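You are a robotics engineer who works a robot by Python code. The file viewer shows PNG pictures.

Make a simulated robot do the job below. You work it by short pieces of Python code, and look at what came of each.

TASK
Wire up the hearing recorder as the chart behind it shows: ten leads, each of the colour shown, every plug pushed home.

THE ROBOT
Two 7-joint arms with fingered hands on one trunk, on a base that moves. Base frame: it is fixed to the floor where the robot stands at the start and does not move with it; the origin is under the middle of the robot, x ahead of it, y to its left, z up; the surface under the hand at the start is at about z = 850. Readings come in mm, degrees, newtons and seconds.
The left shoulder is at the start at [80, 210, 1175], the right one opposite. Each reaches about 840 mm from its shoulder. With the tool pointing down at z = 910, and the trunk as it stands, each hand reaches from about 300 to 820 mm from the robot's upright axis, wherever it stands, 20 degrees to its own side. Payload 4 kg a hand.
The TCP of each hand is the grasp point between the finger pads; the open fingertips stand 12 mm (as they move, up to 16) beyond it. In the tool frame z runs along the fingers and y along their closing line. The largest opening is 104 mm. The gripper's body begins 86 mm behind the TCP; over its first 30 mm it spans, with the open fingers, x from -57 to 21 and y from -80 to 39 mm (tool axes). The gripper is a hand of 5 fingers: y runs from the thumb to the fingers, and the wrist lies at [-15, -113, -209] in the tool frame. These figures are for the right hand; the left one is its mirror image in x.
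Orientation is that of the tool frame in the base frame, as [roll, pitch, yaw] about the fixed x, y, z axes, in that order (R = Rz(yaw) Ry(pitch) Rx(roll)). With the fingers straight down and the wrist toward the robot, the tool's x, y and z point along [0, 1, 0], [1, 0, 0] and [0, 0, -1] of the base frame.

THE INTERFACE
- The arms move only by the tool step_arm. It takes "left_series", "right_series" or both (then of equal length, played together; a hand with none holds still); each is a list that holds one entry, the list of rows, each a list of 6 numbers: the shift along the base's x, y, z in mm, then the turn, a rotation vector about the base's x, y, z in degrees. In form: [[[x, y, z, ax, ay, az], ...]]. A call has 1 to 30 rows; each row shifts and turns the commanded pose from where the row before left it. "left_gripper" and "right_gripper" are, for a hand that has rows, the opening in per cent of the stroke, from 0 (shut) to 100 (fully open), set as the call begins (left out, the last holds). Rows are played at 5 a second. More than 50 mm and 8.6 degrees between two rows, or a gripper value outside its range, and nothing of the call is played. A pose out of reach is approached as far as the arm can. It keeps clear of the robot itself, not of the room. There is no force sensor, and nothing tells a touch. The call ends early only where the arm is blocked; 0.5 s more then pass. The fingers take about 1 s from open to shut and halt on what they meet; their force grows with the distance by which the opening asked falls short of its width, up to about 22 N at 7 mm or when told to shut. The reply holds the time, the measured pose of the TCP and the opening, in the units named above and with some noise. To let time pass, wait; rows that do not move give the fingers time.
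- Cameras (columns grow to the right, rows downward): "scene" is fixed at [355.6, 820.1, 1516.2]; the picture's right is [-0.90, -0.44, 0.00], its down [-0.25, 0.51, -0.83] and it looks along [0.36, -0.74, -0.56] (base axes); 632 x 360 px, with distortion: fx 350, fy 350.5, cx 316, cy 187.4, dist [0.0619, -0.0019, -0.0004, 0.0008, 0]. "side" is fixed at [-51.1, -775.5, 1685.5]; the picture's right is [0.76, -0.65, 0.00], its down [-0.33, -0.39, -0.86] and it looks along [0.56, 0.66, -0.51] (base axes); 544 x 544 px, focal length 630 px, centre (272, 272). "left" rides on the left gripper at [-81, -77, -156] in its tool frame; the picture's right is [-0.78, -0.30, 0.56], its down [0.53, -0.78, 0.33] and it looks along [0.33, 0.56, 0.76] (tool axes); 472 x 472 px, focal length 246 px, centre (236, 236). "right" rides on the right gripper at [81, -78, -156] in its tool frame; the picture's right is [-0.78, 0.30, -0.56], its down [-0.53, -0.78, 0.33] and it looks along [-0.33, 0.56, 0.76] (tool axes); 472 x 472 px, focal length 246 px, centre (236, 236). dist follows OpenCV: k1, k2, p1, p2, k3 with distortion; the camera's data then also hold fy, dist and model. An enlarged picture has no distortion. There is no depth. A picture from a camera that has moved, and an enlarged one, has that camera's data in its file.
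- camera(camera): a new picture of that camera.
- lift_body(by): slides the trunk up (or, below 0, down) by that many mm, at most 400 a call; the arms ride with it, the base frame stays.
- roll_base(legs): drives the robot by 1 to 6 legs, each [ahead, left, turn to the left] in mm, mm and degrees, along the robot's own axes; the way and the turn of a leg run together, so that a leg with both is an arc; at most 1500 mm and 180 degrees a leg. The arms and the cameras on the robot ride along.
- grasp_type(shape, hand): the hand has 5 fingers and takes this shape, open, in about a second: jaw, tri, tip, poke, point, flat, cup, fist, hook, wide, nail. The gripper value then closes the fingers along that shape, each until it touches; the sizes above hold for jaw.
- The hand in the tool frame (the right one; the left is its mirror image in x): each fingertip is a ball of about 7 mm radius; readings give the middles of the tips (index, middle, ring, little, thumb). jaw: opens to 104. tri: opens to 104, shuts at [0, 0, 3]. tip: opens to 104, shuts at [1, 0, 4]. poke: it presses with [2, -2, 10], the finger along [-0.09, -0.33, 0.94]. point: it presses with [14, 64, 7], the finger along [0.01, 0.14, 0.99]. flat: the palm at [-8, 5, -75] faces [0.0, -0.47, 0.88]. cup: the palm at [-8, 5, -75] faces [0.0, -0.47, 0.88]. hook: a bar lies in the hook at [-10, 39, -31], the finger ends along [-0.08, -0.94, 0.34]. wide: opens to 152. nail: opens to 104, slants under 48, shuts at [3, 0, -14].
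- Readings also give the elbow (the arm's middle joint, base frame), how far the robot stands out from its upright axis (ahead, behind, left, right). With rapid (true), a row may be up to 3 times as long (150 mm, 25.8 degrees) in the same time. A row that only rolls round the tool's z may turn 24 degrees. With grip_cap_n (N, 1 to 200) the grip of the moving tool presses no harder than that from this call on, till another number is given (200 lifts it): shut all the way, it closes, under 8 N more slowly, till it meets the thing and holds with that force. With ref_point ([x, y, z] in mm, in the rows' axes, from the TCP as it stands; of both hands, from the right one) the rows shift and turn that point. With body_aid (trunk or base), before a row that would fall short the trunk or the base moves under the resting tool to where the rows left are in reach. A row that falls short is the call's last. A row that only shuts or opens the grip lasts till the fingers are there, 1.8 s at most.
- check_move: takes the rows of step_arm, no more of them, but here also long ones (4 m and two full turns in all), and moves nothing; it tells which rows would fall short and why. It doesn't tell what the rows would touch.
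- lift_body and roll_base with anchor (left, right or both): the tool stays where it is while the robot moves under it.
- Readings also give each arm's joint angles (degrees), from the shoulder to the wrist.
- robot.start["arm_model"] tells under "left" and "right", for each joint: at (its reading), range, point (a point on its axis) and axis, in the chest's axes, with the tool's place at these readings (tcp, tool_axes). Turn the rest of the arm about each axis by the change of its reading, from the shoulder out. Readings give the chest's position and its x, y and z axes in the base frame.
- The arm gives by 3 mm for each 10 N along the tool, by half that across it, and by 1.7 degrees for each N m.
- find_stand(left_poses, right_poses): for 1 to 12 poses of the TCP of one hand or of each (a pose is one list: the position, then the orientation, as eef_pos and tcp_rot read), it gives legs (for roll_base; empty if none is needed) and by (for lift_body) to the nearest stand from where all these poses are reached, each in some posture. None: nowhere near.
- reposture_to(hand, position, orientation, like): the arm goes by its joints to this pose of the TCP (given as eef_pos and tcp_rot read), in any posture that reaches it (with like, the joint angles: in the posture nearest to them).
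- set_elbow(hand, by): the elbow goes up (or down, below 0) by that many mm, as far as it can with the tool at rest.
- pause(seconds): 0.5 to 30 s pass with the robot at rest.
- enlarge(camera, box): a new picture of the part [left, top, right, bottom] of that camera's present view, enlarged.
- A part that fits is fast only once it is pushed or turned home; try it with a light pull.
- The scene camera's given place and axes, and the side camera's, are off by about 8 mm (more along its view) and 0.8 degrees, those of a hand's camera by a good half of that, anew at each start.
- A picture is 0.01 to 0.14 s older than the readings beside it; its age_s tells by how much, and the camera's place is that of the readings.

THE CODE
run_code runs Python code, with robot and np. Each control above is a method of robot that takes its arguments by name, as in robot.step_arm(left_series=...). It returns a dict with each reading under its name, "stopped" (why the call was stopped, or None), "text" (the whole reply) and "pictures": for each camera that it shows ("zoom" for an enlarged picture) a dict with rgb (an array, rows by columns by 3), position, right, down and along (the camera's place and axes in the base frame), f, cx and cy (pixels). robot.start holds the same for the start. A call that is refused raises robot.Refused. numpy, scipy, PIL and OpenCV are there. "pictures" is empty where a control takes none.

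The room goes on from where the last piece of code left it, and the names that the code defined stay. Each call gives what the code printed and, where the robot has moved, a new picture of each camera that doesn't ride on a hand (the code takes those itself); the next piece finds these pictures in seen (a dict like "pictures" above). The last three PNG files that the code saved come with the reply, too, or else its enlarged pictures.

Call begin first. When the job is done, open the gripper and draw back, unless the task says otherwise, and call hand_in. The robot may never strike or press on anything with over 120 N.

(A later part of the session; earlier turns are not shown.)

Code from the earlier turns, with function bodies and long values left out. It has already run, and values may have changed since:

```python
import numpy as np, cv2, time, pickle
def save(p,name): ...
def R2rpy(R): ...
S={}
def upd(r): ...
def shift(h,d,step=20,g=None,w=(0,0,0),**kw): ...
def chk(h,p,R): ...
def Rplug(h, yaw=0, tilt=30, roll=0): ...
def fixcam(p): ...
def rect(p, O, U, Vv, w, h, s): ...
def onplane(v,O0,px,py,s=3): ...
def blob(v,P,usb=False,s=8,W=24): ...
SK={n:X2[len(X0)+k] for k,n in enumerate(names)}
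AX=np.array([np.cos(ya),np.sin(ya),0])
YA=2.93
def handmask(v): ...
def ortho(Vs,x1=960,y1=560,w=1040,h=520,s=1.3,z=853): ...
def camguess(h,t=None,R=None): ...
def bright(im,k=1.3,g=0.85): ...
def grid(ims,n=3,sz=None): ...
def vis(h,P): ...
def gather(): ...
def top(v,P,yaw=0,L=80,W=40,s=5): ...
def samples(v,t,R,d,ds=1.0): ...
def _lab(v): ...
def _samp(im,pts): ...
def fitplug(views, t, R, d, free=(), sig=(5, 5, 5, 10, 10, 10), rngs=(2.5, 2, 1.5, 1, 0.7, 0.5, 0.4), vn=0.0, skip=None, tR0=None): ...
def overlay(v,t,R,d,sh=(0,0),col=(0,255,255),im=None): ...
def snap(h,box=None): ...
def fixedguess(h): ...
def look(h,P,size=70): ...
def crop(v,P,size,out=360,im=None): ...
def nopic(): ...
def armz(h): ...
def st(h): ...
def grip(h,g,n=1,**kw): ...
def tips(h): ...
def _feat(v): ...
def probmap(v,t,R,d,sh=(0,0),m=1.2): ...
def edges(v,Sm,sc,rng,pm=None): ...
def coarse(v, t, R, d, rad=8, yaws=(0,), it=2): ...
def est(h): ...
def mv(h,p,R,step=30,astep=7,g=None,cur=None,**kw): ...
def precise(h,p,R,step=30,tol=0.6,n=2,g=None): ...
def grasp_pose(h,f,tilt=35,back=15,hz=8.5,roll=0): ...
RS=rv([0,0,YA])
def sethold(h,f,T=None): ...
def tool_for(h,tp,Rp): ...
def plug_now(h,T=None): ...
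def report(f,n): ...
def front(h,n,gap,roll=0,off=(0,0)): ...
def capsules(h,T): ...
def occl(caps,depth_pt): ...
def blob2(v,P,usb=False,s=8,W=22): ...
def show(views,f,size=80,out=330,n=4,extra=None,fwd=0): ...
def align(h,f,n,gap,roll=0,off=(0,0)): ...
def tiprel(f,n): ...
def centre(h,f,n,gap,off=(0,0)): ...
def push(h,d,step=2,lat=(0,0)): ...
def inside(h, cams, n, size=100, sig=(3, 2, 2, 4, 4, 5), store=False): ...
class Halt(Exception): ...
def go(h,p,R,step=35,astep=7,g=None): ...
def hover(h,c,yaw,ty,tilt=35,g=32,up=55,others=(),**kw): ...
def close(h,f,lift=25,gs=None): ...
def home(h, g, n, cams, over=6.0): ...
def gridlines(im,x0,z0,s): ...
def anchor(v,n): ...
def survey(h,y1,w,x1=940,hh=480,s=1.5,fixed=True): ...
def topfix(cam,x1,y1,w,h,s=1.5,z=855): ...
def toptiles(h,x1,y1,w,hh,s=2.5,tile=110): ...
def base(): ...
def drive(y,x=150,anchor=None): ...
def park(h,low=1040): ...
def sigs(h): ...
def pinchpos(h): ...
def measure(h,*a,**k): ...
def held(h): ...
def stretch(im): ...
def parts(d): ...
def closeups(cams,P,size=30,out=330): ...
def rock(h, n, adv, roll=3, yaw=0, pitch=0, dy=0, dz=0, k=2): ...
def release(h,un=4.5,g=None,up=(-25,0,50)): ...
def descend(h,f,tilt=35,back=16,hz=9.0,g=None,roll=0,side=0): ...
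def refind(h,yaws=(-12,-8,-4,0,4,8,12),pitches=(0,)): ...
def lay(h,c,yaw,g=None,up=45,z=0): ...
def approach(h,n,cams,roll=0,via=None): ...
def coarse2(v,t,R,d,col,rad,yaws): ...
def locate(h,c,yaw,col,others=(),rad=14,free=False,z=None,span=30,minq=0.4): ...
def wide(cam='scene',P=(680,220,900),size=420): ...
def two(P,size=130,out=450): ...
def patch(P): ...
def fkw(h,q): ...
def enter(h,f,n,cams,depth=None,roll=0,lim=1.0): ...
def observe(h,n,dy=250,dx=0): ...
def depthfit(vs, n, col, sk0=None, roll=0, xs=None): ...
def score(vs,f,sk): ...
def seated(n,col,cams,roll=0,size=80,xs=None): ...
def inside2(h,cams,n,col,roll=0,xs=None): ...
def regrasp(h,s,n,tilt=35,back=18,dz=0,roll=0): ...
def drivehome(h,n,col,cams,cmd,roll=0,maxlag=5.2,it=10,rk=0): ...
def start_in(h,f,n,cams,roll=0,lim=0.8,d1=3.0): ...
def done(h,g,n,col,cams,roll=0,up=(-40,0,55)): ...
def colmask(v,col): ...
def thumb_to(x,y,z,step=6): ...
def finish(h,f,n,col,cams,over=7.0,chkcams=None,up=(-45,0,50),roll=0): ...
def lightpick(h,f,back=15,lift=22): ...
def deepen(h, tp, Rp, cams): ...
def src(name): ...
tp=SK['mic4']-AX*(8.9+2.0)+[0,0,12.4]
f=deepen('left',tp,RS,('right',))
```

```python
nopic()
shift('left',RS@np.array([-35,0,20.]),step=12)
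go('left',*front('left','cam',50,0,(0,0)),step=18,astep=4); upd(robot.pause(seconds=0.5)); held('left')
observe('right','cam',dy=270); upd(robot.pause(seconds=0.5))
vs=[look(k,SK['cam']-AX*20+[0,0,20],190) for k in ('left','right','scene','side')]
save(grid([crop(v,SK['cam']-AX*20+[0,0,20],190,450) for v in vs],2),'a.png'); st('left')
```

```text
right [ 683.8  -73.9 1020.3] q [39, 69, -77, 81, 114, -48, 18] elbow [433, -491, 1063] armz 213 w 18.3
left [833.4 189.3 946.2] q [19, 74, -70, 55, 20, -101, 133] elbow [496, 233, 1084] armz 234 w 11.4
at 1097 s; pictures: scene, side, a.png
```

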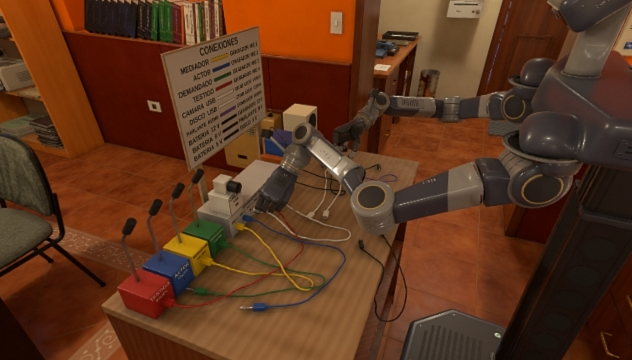

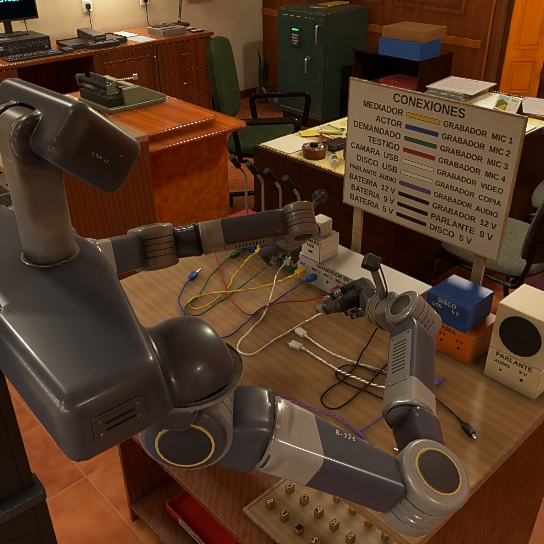

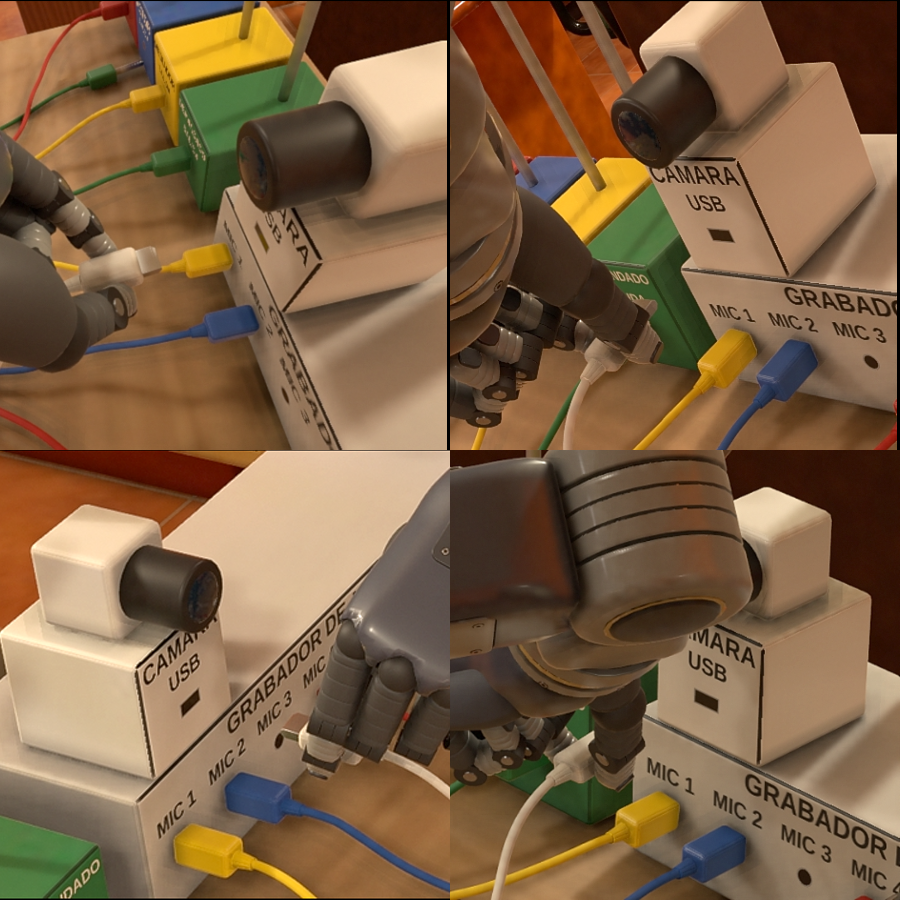

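```python
nopic()
cams=('right','scene')
f=approach('left','cam',cams); save(show(f['views'],f,60,330),'a.png')
```

```text
refind [0.51 1.11 0.32] [ 0.   -1.5   3.82] [0.61]
moved in hand [-0.06 -0.44  0.94] [ 0.08 -0.76 -0.11] inl [0.62, 0.07, 0.0] sd [0.17 0.42 0.87 0.99 2.19 1.01] anch [None, [-0.8, 0.1], None]
  tip rel [-8.44 -1.38  0.51] face rel [-17.34  -1.38   0.38] rpy rel [-0.31 -0.85 -0.  ]
  pinch in plug [-14.99  -2.3   -0.48]
moved in hand [ 0.98 -0.17  0.48] [-0.02 -1.9  -1.  ] inl [0.5, 0.12, 0.0] sd [0.18 0.4  0.8  0.98 1.77 0.88] anch [None, [-0.6, -0.2], None]
  tip rel [-4.55  0.43  0.24] face rel [-13.45   0.57   0.  ] rpy rel [ 0.07 -1.51 -0.9 ]
  pinch in plug [-15.96  -2.41  -0.43]
left [875.9 193.5 945.4] q [12, 78, -68, 37, 22, -91, 125] elbow [513, 199, 1110] armz 260 w 11.4
at 1101 s; pictures: scene, side, a.png
```

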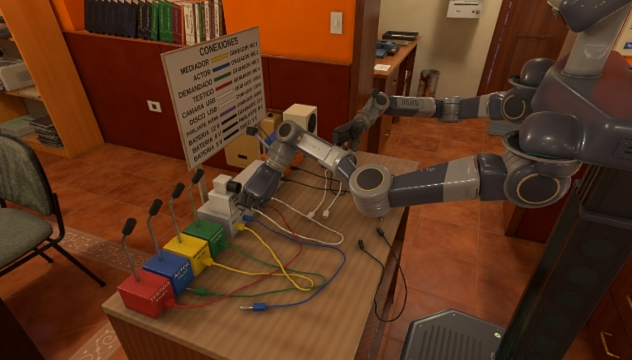

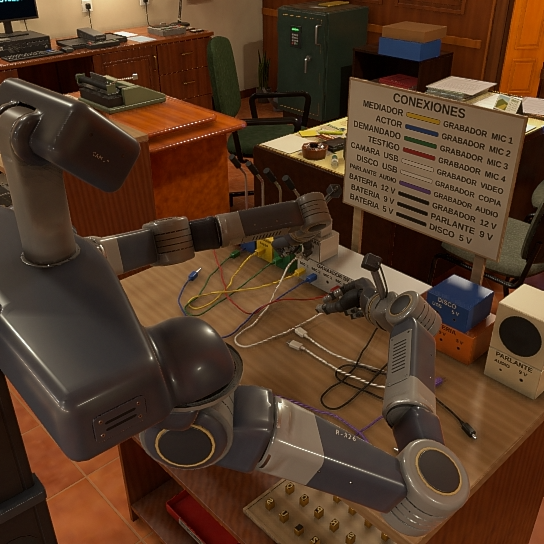

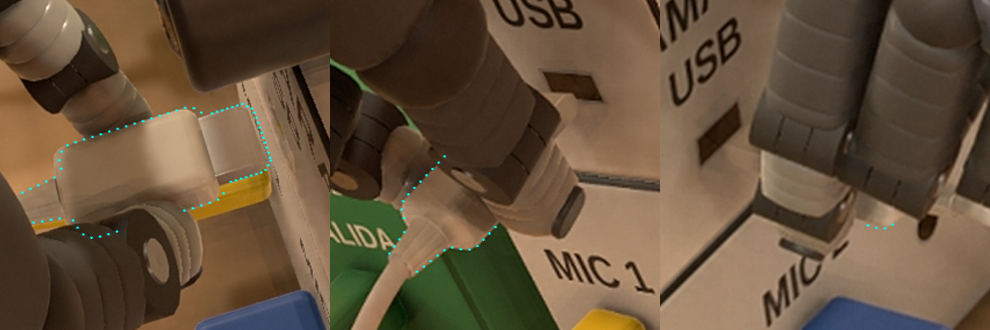

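```python
nopic()
print(camguess('right')['position']-SK['cam'])
f=measure('left',('side','right'),'cam'); save(show(f['views'],f,60,330),'a.png')
s=src('measure'); 
import subprocess
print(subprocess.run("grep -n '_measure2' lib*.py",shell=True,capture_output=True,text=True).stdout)
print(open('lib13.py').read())
```

```text
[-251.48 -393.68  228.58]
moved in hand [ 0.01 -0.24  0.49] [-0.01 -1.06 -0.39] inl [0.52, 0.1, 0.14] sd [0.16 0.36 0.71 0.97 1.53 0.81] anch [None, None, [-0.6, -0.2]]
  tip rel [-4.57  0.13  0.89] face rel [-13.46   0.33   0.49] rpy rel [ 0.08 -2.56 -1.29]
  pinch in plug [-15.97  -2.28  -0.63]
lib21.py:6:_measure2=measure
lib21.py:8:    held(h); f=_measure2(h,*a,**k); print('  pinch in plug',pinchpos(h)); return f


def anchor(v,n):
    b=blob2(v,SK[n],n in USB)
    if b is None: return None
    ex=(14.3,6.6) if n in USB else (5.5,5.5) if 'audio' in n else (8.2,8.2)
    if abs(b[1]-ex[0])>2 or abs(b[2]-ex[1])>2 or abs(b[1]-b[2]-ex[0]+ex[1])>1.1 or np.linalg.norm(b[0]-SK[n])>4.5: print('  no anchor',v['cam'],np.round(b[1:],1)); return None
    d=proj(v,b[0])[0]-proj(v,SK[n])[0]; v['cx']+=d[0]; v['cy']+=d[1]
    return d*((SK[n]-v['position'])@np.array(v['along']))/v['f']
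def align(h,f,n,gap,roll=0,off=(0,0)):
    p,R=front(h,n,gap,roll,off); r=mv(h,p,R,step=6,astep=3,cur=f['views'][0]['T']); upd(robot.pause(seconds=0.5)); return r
at 1101 s; pictures: a.png
```

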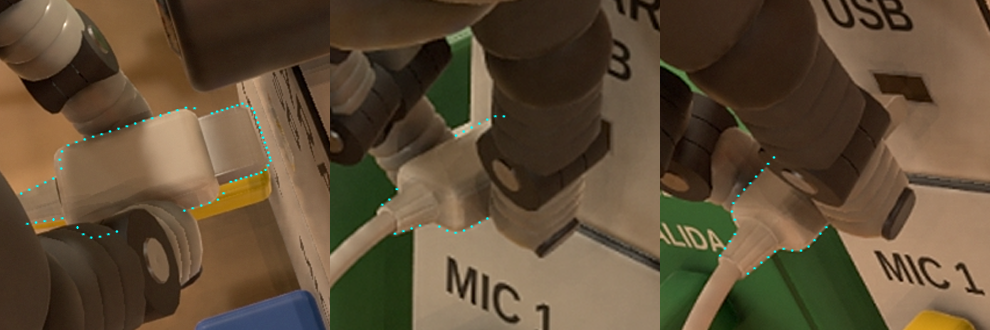

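```python
nopic()
P=SK['cam']; R=Rplug('right',115,65)
go('right',[P[0]-110,P[1]-235,P[2]+35],R,step=20); upd(robot.pause(seconds=0.5)); st('right')
print(camguess('right')['position']-SK['cam'])
f=measure('left',('right',),'cam'); save(show(f['views'],f,60,450),'a.png')
```

```text
right [794.3 -37.8 978.8] q [14, 69, -64, 38, 124, -56, -5] elbow [491, -383, 1058] armz 205 w 18.3
[-137.44 -366.1   176.89]
moved in hand [-0.04 -0.48  0.31] [-0.04 -0.45 -0.99] inl [0.52, 0.27] sd [0.14 0.22 0.26 0.92 0.55 0.59] anch [None, [-0.9, -0.1]]
  tip rel [-4.49 -0.55  1.17] face rel [-13.37  -0.2    0.7 ] rpy rel [ 0.08 -3.   -2.28]
  pinch in plug [-15.9   -2.08  -0.81]
at 1104 s; pictures: scene, side, a.png
```

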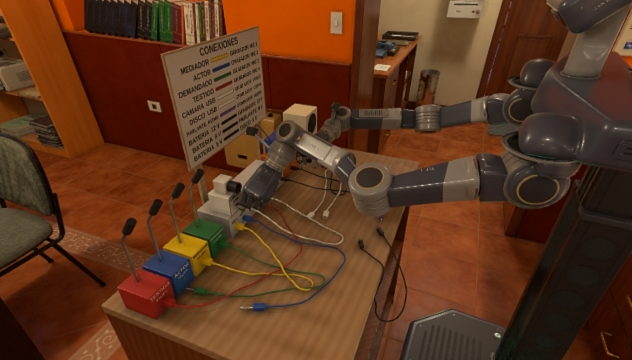

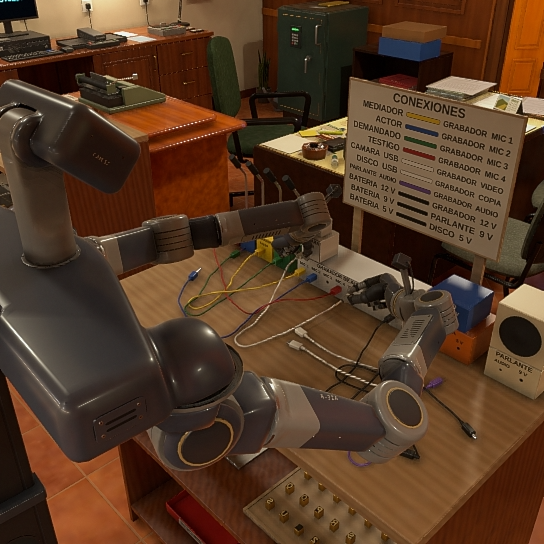

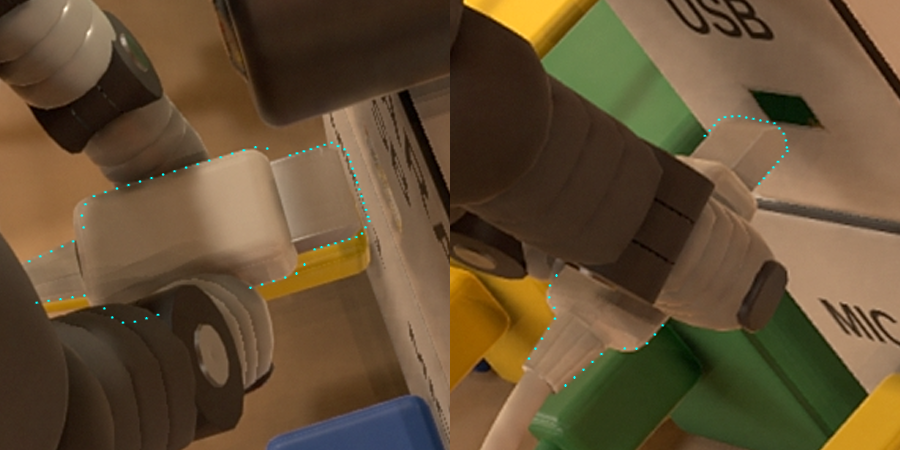

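```python
nopic()
cams=('right',)
align('left',f,'cam',5); f=measure('left',cams,'cam')
cmd=start_in('left',f,'cam',cams)
g=inside2('left',cams,'cam','white'); save(show(g['views'],g,55,400),'a.png')
```

```text
moved in hand [-1.1   0.75 -1.71] [ 0.19  0.09 -0.12] inl [0.66, 0.13] sd [0.15 0.23 0.28 0.98 0.64 0.51] anch [None, [-0.8, 0.2]]
  tip rel [-5.92  1.59  0.04] face rel [-14.82   1.61   0.05] rpy rel [ 0.52  0.06 -0.14]
  pinch in plug [-14.79  -2.86   0.88]
moved in hand [-0.08 -1.09  2.43] [-0.02  0.08  0.1 ] inl [0.69, 0.24] sd [0.14 0.19 0.22 0.88 0.45 0.41] anch [None, None]
  tip rel [-2.02 -1.93  1.72] face rel [-10.92  -1.93   1.75] rpy rel [ 0.43  0.14 -0.01]
  pinch in plug [-14.71  -1.74  -1.57]
moved in hand [-0.03  0.36 -0.78] [-0.03 -0.2   0.02] inl [0.67, 0.3] sd [0.13 0.2  0.24 0.91 0.45 0.4 ] anch [None, [-0.3, 0.2]]
  tip rel [-1.68 -0.35 -0.71] face rel [-10.58  -0.35  -0.71] rpy rel [ 0.45  0.01 -0.03]
  pinch in plug [-14.69  -2.1   -0.73]
moved in hand [-0.89 -0.02  0.62] [-0.26 -2.56 -0.29] inl [0.46, 0.19] w 11.5 hand says face [-6.65  0.73 -0.82]
  tip rel [1.35 0.67 0.19] face rel [-7.54  0.71 -0.19] rpy rel [ 0.19 -2.48 -0.27]
face [-7.59  0.54  0.1 ] rpy [-0.24 -2.9  -0.4 ] hand [-6.65  0.73 -0.82] inl [0.33, 0.19] w 11.5
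at 1109 s; pictures: scene, side, a.png
```

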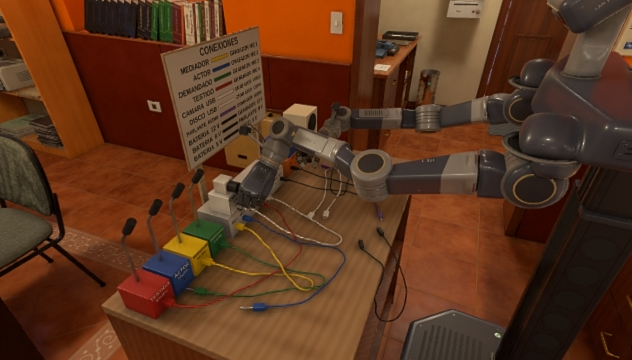

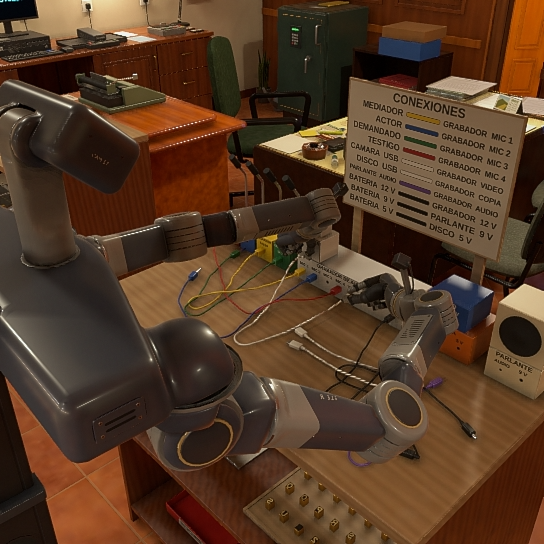

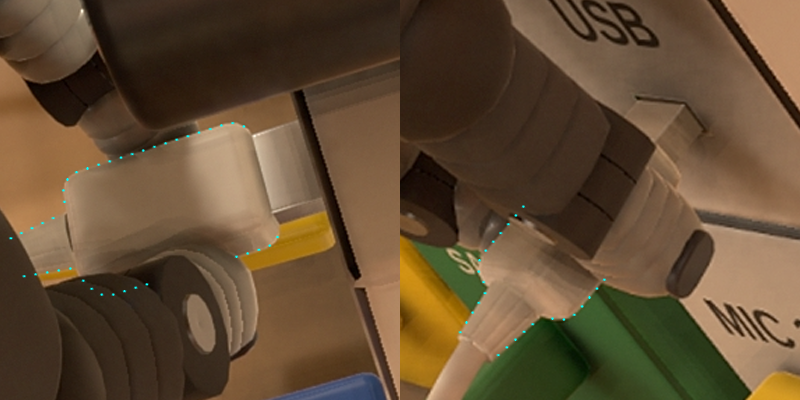

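```python
nopic()
g=drivehome('left','cam','white',cams,cmd,rk=2,it=6); save(show(g['views'],g,55,400),'a.png')
```

```text
face [-7.59  0.53  0.11] rpy [-0.07 -2.93 -0.42] hand [-6.65  0.73 -0.82] inl [0.33, 0.18] w 11.5
face [-6.33  0.5   0.54] rpy [-1.09  0.19  0.04] hand [-5.1   0.57  0.53] inl [0.33, 0.2] w 11.4
face [-4.39  0.41  0.18] rpy [-0.27 -1.27 -0.75] hand [-2.25  0.79 -0.25] inl [0.31, 0.22] w 11.4
face [-0.6   0.12  0.23] rpy [-1.84  1.13  0.73] hand [ 1.14 -0.1   0.59] inl [0.26, 0.21] w 11.4
face [-0.1   0.11  0.11] rpy [-1.13  0.35  0.3 ] hand [1.52 0.07 0.27] inl [0.24, 0.21] w 11.5
lag 4.8
at 1118 s; pictures: scene, side, a.png
```

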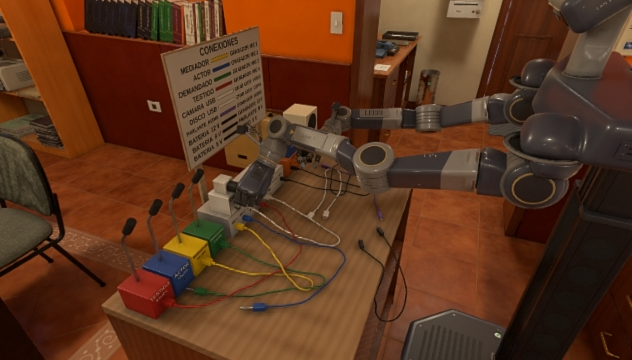

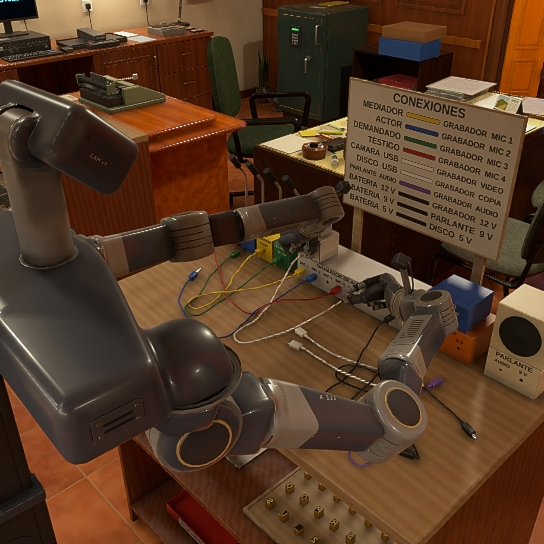

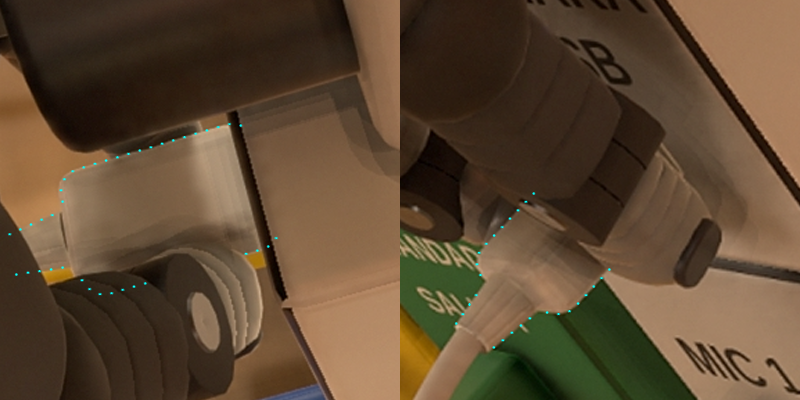

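```python
nopic()
s=done('left',g,'cam','white',('right','scene'),up=(-70,0,30))
```

```text
cam face rel [-0.06  0.39  0.51] rpy [-0.31  0.03 -0.4 ] inl [0.4, 0.33]
at 1124 s; pictures: scene, side, a.png
```

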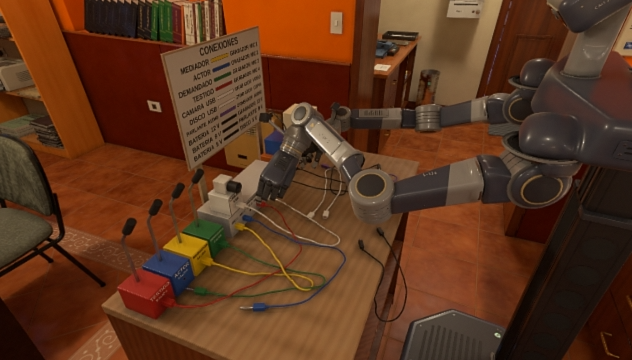

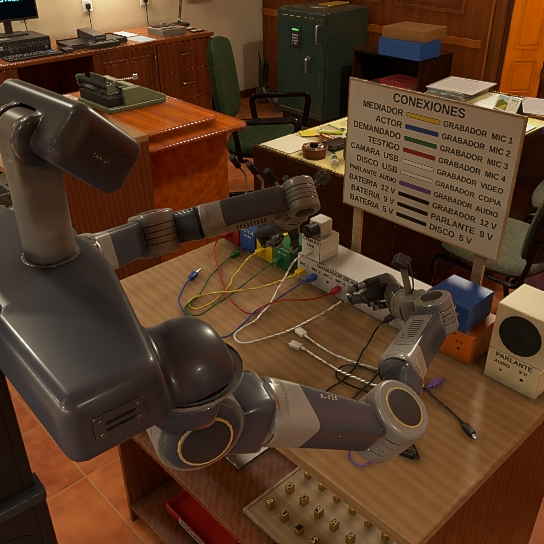

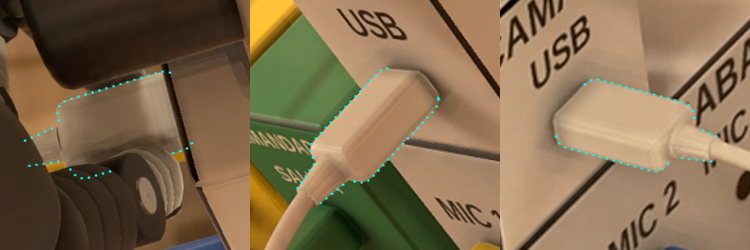

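```python
nopic()
shift('right',[-110,-60,50],step=30); park('right')
shift('left',[-40,0,50],step=30)
save(topfix('scene',950,620,620,450,1.6),'a.png'); st('left')
```

```text
right [ 602.1 -557.2 1019.8] q [95, 66, -64, 106, 61, -78, 51] elbow [187, -567, 1046] armz 337 w 20.3
left [ 778.6  188.7 1040.6] q [25, 87, -73, 68, 37, -115, 131] elbow [493, 265, 1151] armz 301 w 24.7
at 1133 s; pictures: scene, side, a.png
```

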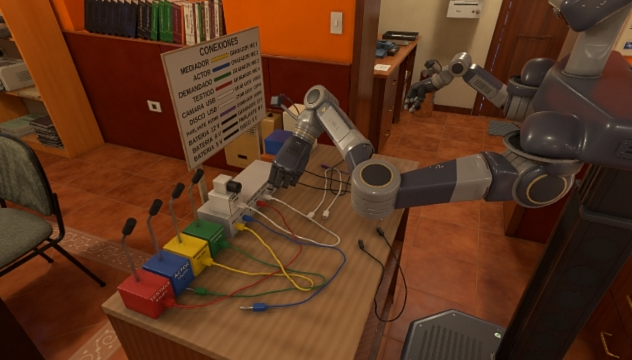

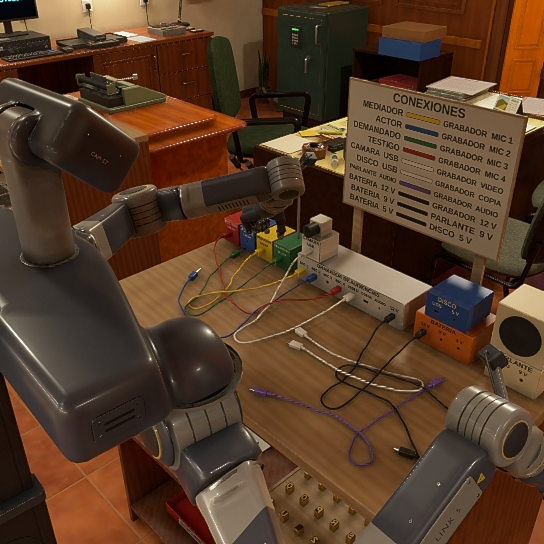

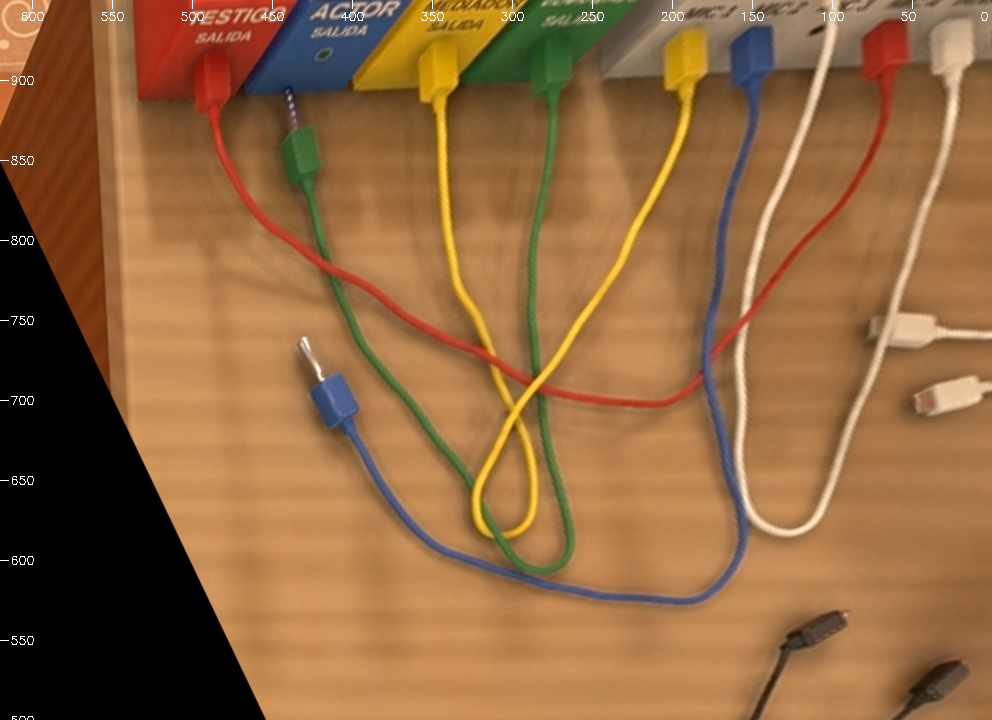

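```python
nopic()
print(chk('left',[845,432,862],Rplug('left',8,35))['text'][:300])
drive(0)
f=hover('left',(851,432),8,'green',g=27,up=55,minq=0.3); save(show(f['views'],f,110,450),'a.png'); st('left')
```

```text
every row is in reach
left fingertips at the last pose, as now bent (base frame): [[845.0, 452.0, 858.0], [812.0, 423.0, 895.0], [795.0, 418.0, 893.0], [782.0, 414.0, 892.0], [850.0, 412.0, 859.0]]
base [148.1  -2.5  -0.1]
plug [850.48 433.3  856.95] rpy [ 0.04 -0.1  12.12] inl [0.83] coarse 0.95
left [846.4 408.1 911.7] q [35, 73, -82, 54, 23, -80, 134] elbow [451, 389, 1086] armz 225 w 27.6
at 1138 s; pictures: scene, side, a.png
```

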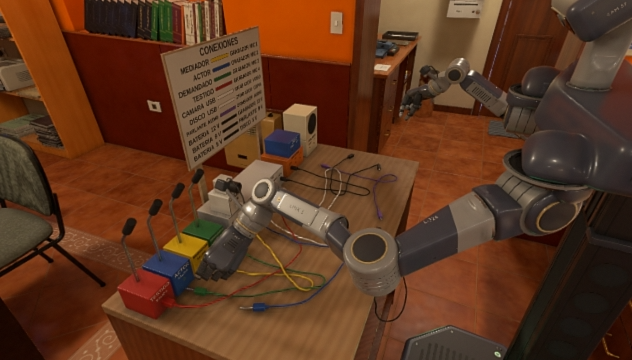

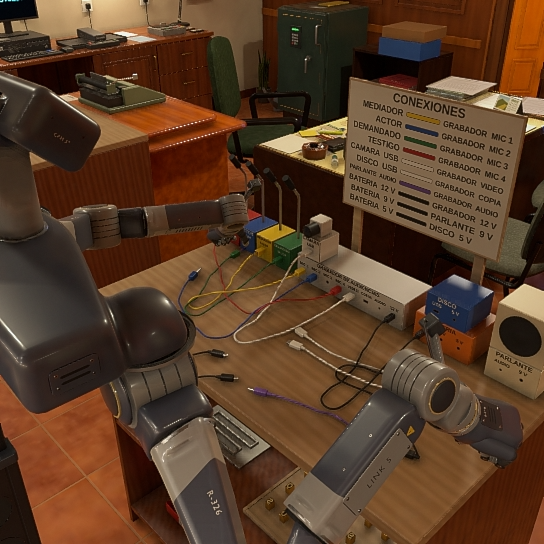

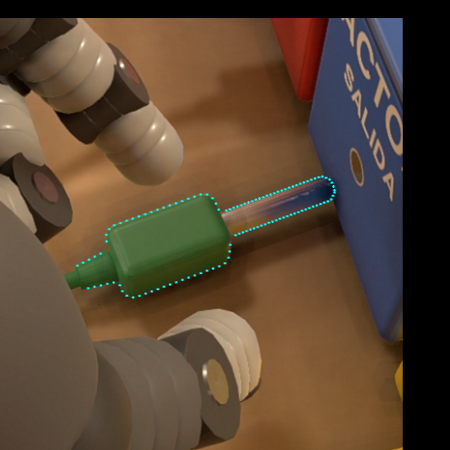

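```python
nopic()
descend('left',f,back=16,hz=8.8); close('left',f,lift=2); shift('left',[-15,0,8],step=6); shift('left',[-25,-5,45],step=12); upd(robot.pause(seconds=0.5)); held('left')
f=refind('left'); print(pinchpos('left')); save(show(f['views'],f,90,400),'a.png')
```

```text
down err [ 0.54  1.29 -0.62]
width 10.1 9.8 [-2.1 12.1  4.7] [  1.8 -12.    1.7]
refind [-2.4   0.22 -0.26] [ 0.49  1.31 -2.87] [0.73]
[-15.7   -0.46   2.75]
at 1150 s; pictures: scene, side, a.png
```

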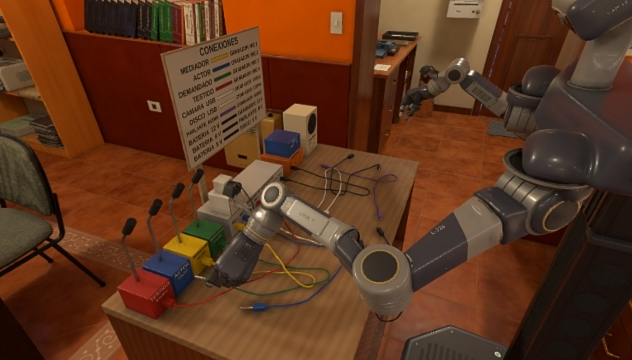

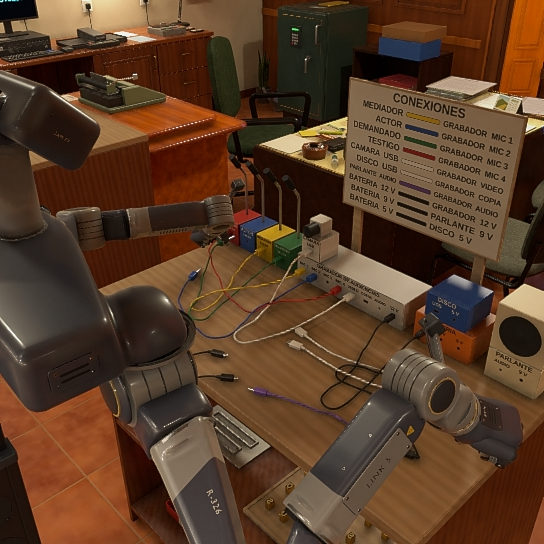

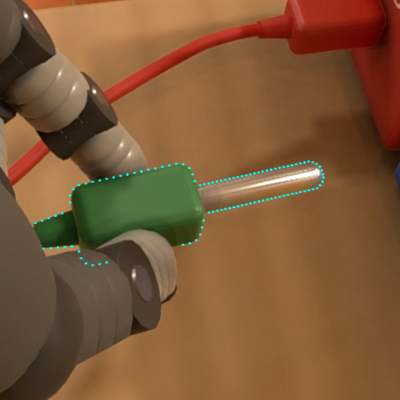

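```python
nopic()
R=Rplug('left',0,35)
go('left',[790,400,935],R,step=15); go('left',[780,280,940],R,step=15); held('left')
drive(-110); held('left'); st('left')
save(topfix('scene',950,560,560,420,1.6),'a.png')
```

```text
base [ 147.  -110.4    0.4]
left [782.7 171.5 938.6] q [36, 71, -83, 82, 21, -98, 141] elbow [449, 281, 1075] armz 225 w 9.5
at 1155 s; pictures: scene, side, a.png
```

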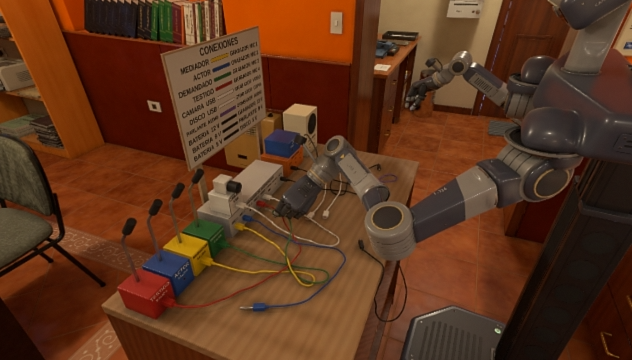

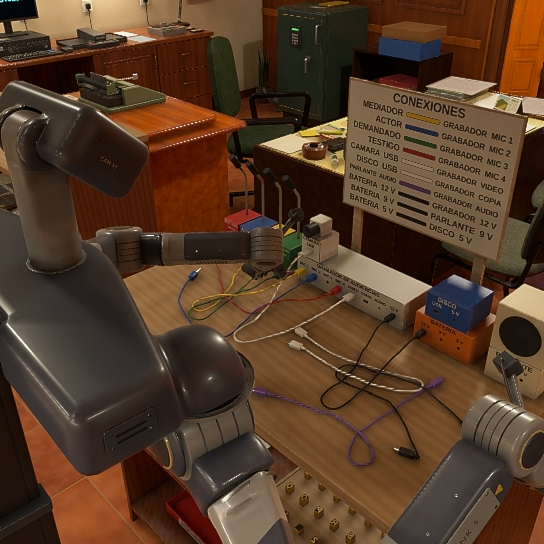

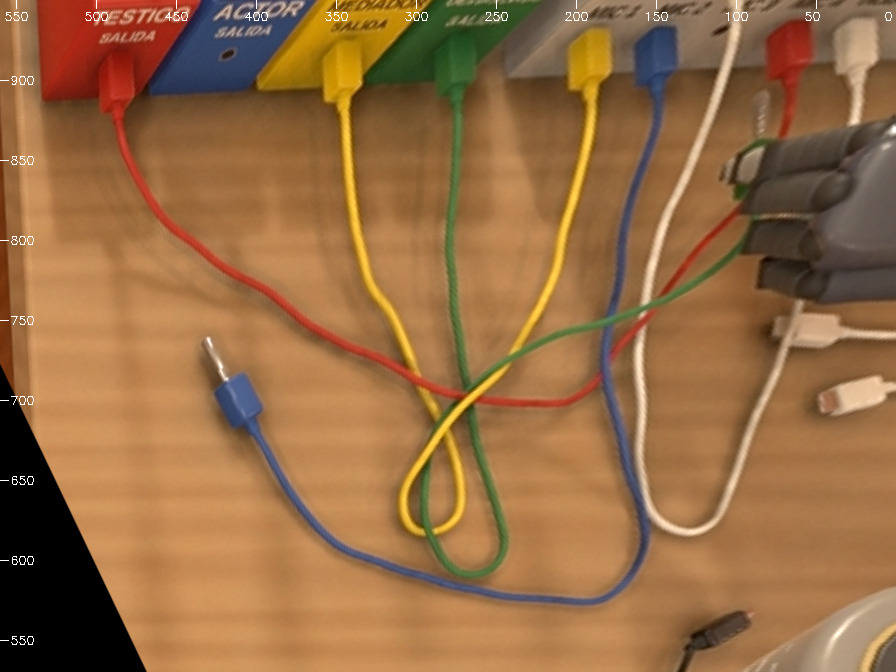

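```python
nopic()
go('left',[785,126,930],Rplug('left',YA,35),step=15)
go('right',[660,-300,1000],Rplug('right',90,50),step=30); observe('right','mic3',dy=270,dx=40)
cams=('right','side')
f=approach('left','mic3',cams); save(show(f['views'],f,80,330),'a.png')
```

```text
right [ 727.3 -133.9  960.5] q [32, 55, -58, 64, 103, -62, 4] elbow [424, -462, 996] armz 146 w 18.9
refind [1.16 0.22 0.12] [-0.11 -2.98 -3.2 ] [0.79]
moved in hand [-0.5  -0.63 -1.1 ] [-0.28  2.67 -0.75] inl [0.71, 0.49, 0.12] sd [0.16 0.18 0.19 1.75 0.25 0.23] anch [[-0.8, -0.8], [-0.7, 0.4], None]
  tip rel [-7.65 -2.1  -2.3 ] face rel [-37.22  -1.59  -0.93] rpy rel [-0.39  2.65 -0.99]
  pinch in plug [-16.32  -1.24   3.84]
  no anchor left [8.4 9.9]
moved in hand [ 0.28 -0.38  0.29] [ 0.75  0.18 -1.63] inl [0.65, 0.38, 0.06] sd [0.18 0.21 0.22 2.   0.33 0.29] anch [None, [-0.7, 0.4], None]
  tip rel [-5.66 -0.91  0.24] face rel [-35.26  -0.25   0.4 ] rpy rel [ 0.99  0.31 -1.27]
  pinch in plug [-16.58  -1.28   3.5 ]
left [856.4 132.6 887.2] q [11, 71, -79, 46, 19, -91, 149] elbow [506, 173, 1074] armz 197 w 9.9
at 1168 s; pictures: scene, side, a.png
```

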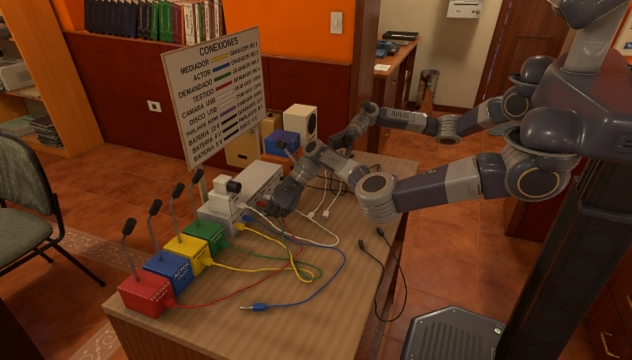

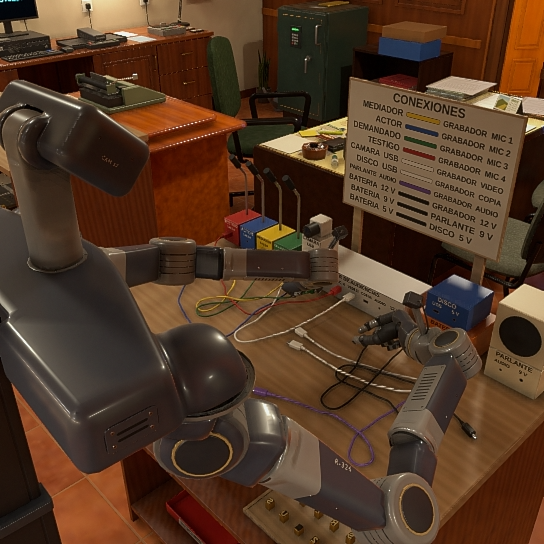

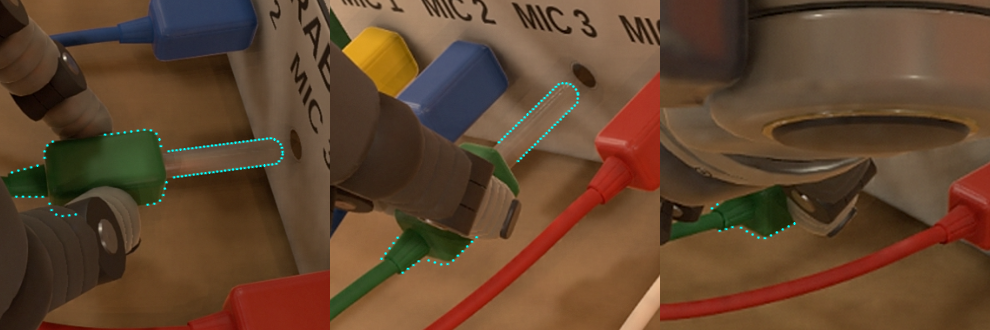

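```python
nopic()
s=finish('left',f,'mic3','green',('right',),chkcams=('right','scene'),up=(-45,-8,55))
```

```text
no anchor right [6.8 8. ]
moved in hand [ 0.01  0.17 -0.52] [ 0.25  0.05 -0.2 ] inl [0.67, 0.35] sd [0.17 0.2  0.23 1.89 0.33 0.27] anch [[-0.4, -0.0], None]
  tip rel [-1.34  0.26  0.39] face rel [-30.93   1.01   0.58] rpy rel [ 1.24  0.37 -1.44]
  pinch in plug [-16.59  -1.49   4.01]
moved in hand [ 0.   -0.17  0.5 ] [0.66 0.82 0.49] inl [0.52, 0.32] w 9.9 hand says face [-26.76   0.81   0.01]
  tip rel [ 2.83  0.19 -0.06] face rel [-26.76   0.63   0.5 ] rpy rel [ 1.93  1.1  -0.87]
moved in hand [ 0.15  0.48 -0.19] [-1.4   0.61  1.12] inl [0.45, 0.29] w 9.7 hand says face [-20.87  -0.1    0.83]
  tip rel [8.88 0.24 0.13] face rel [-20.71   0.38   0.65] rpy rel [-0.07  0.99 -0.27]
moved in hand [-3.25  0.86 -0.92] [-0.22 -0.91 -0.42] inl [0.24, 0.14] w 9.6 hand says face [-6.85  0.5   1.13]
  tip rel [19.5   0.64  0.41] face rel [-10.09   1.44   0.27] rpy rel [ 0.99 -0.27 -1.54]
face [0.18 0.31 0.37] rpy [-1.16  0.15 -0.6 ] hand [ 3.6  -0.6   0.88] inl [0.16, 0.12] w 9.3
mic3 face rel [0.32 0.06 0.39] rpy [-3.02  0.11 -0.07] inl [0.44, 0.21]
at 1183 s; pictures: scene, side, a.png
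```

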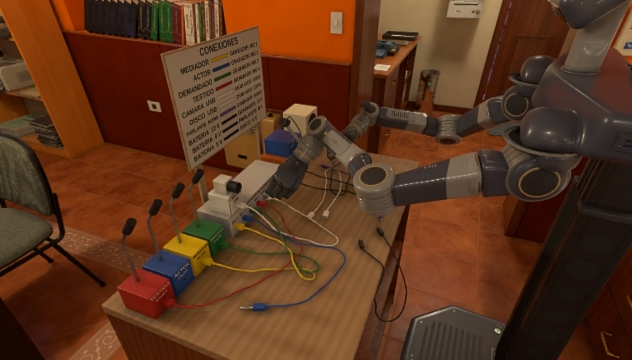

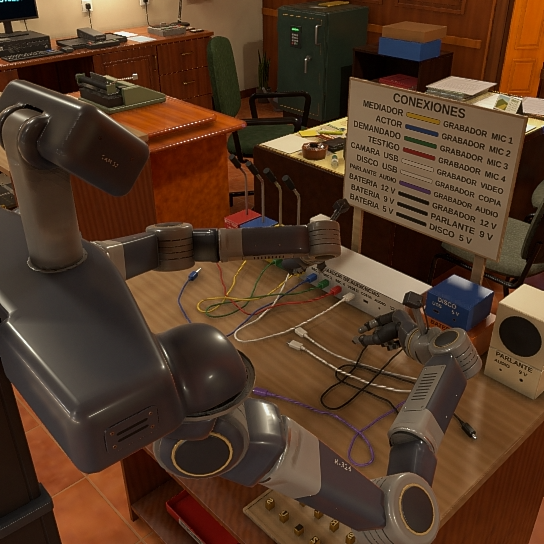

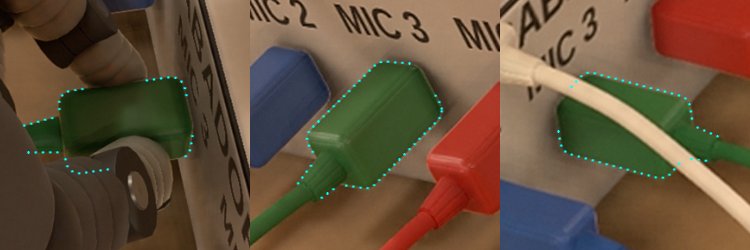

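```python
nopic()
shift('left',[-50,0,70],step=25); shift('right',[-60,0,60],step=30)
drive(40,x=120)
print(chk('left',[697,410,862],Rplug('left',24,35))['text'][:300])
f=hover('left',(700,411),24,'blue',g=27,up=55,minq=0.3); save(show(f['views'],f,110,450),'a.png'); st('left')
```

```text
base [126.6  41.4  -0.4]
every row is in reach
left fingertips at the last pose, as now bent (base frame): [[691.0, 428.0, 858.0], [667.0, 392.0, 895.0], [652.0, 382.0, 893.0], [641.0, 376.0, 892.0], [707.0, 392.0, 859.0]]
plug [697.71 412.15 857.02] rpy [-0.03  0.19 28.27] inl [0.73] coarse 0.96
left [704.8 385.4 914.4] q [38, 66, -82, 80, 18, -112, 155] elbow [409, 434, 1049] armz 201 w 26.2
at 1190 s; pictures: scene, side, a.png
```

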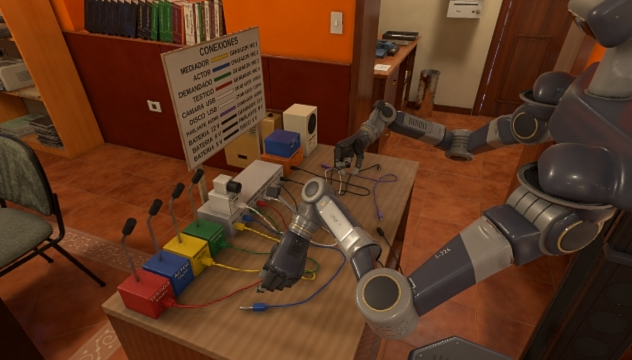

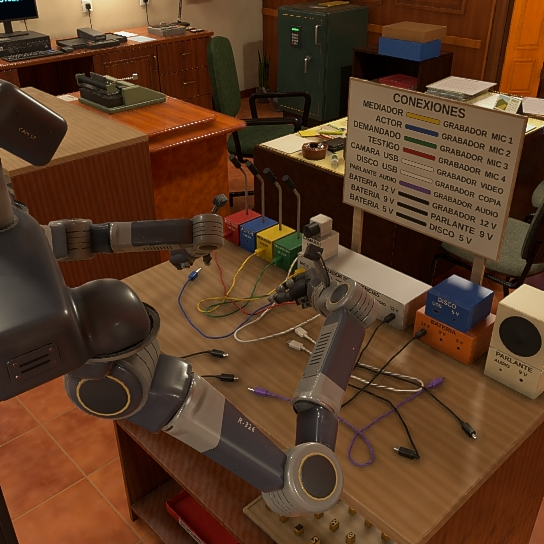

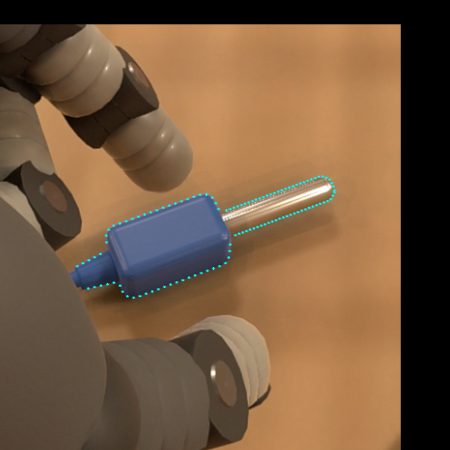

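```python
nopic()
descend('left',f,back=17,hz=8.6); close('left',f,lift=40); held('left')
f=refind('left'); print(pinchpos('left')); save(show(f['views'],f,90,400),'a.png')
go('left',[740,425,925],Rplug('left',YA,35),step=15,astep=5); drive(40,x=150); held('left'); st('left'); st('right')
```

```text
down err [-0.29 -0.51 -1.03]
width 18.0 17.8 [-1.1 12.6  3.3] [ -0.9 -13.4   1.9]
refind [ 0.46  0.38 -0.17] [ 0.31 -0.64 -1.  ] [0.69]
[-17.18  -0.8    3.03]
base [150.3  40.3   0.2]
left [760.8 427.4 924.9] q [51, 69, -85, 84, 19, -90, 136] elbow [388, 480, 1070] armz 222 w 16.5
right [ 664.    16.  1019.9] q [42, 55, -62, 85, 99, -63, 20] elbow [397, -345, 999] armz 161 w 18.9
at 1201 s; pictures: scene, side, a.png
```

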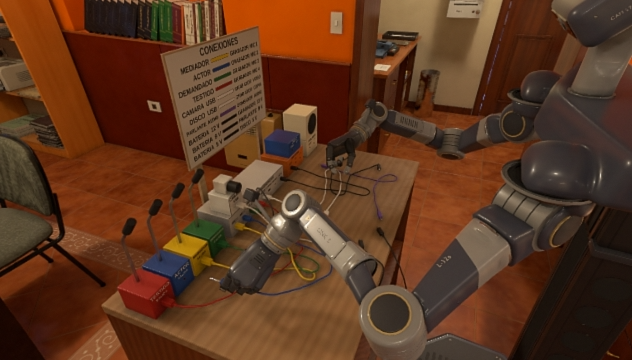

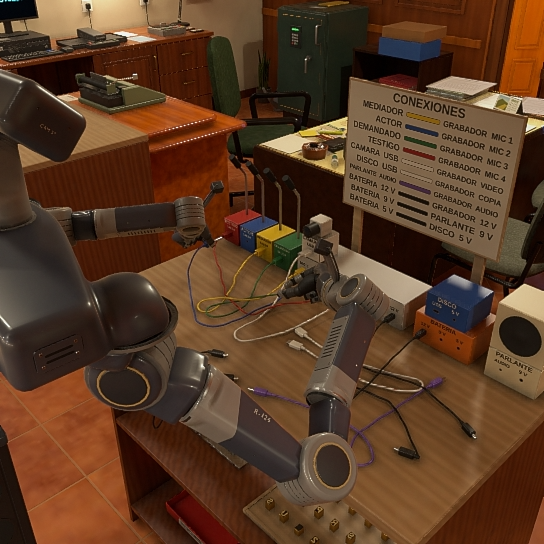

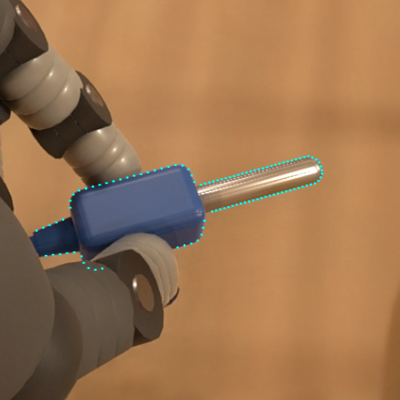

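```python
nopic()
print(tips('left'),S['left_gripper_width'])
r=grip('left',2,4,grip_cap_n=200); print(tips('left'),S['left_gripper_width']); 
f=refind('left'); print(pinchpos('left')); save(show(f['views'],f,70,450),'a.png')
```

```text
(array([-1.1, 12.6,  3.3]), array([ -0.9, -13.4,   1.9])) 16.5
(array([-1.1, 12.6,  3.3]), array([ -0.9, -13.4,   1.9])) 16.4
refind [-0.09  0.66 -0.2 ] [ 0.38 -0.11  2.33] [0.71]
[-17.13  -0.74   3.27]
at 1202 s; pictures: scene, side, a.png
```

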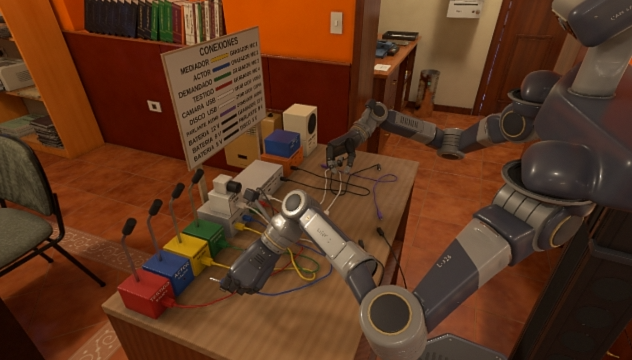

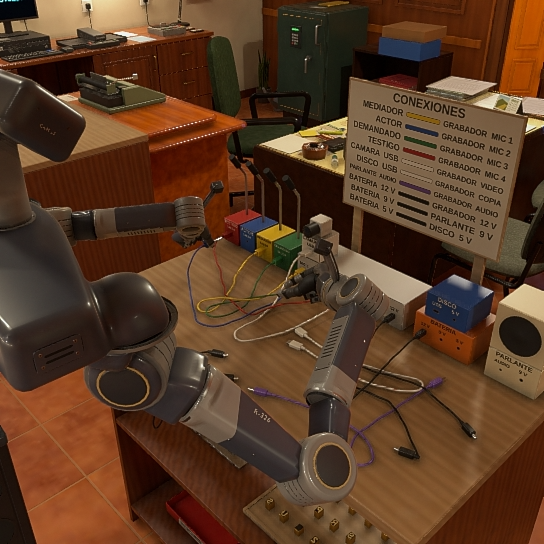

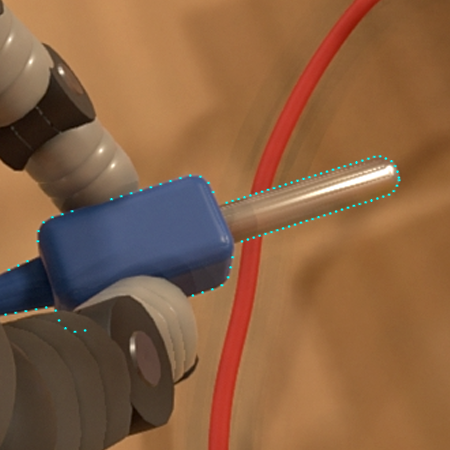

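```python
nopic()
try: observe('right','actor',dy=310,dx=20)
except Halt as e: print(e)
cams=('right','scene')
f=approach('left','actor',cams); save(show(f['views'],f,80,330),'a.png')
```

```text
right [691.2 122.7 959.8] q [24, 53, -63, 73, 94, -49, 18] elbow [435, -281, 990] armz 140 w 18.9
refind [-0.28 -1.29 -0.14] [-0.12  0.46 -4.88] [0.59]
moved in hand [ 0.42  0.62 -0.6 ] [-0.93 -0.03  1.37] inl [0.71, 0.55, 0.27] sd [0.13 0.11 0.14 1.68 0.26 0.21] anch [[-1.1, 0.5], [-1.3, 0.3], None]
  tip rel [-8.39  1.04 -0.82] face rel [-37.98   0.38  -0.82] rpy rel [-1.11 -0.    1.29]
  pinch in plug [-17.32  -1.16   3.86]
moved in hand [ 0.09  0.1  -0.13] [-0.33  0.02  0.08] inl [0.62, 0.54, 0.27] sd [0.13 0.11 0.14 1.79 0.25 0.23] anch [[0.4, 1.0], [-0.8, 0.5], None]
  tip rel [-4.13 -0.14 -0.36] face rel [-33.73  -0.16  -0.33] rpy rel [-0.52  0.07  0.03]
  pinch in plug [-17.41  -1.26   3.98]
left [841.6 428.8 885.5] q [36, 69, -82, 58, 19, -78, 136] elbow [440, 430, 1069] armz 199 w 14.1
at 1208 s; pictures: scene, side, a.png
```

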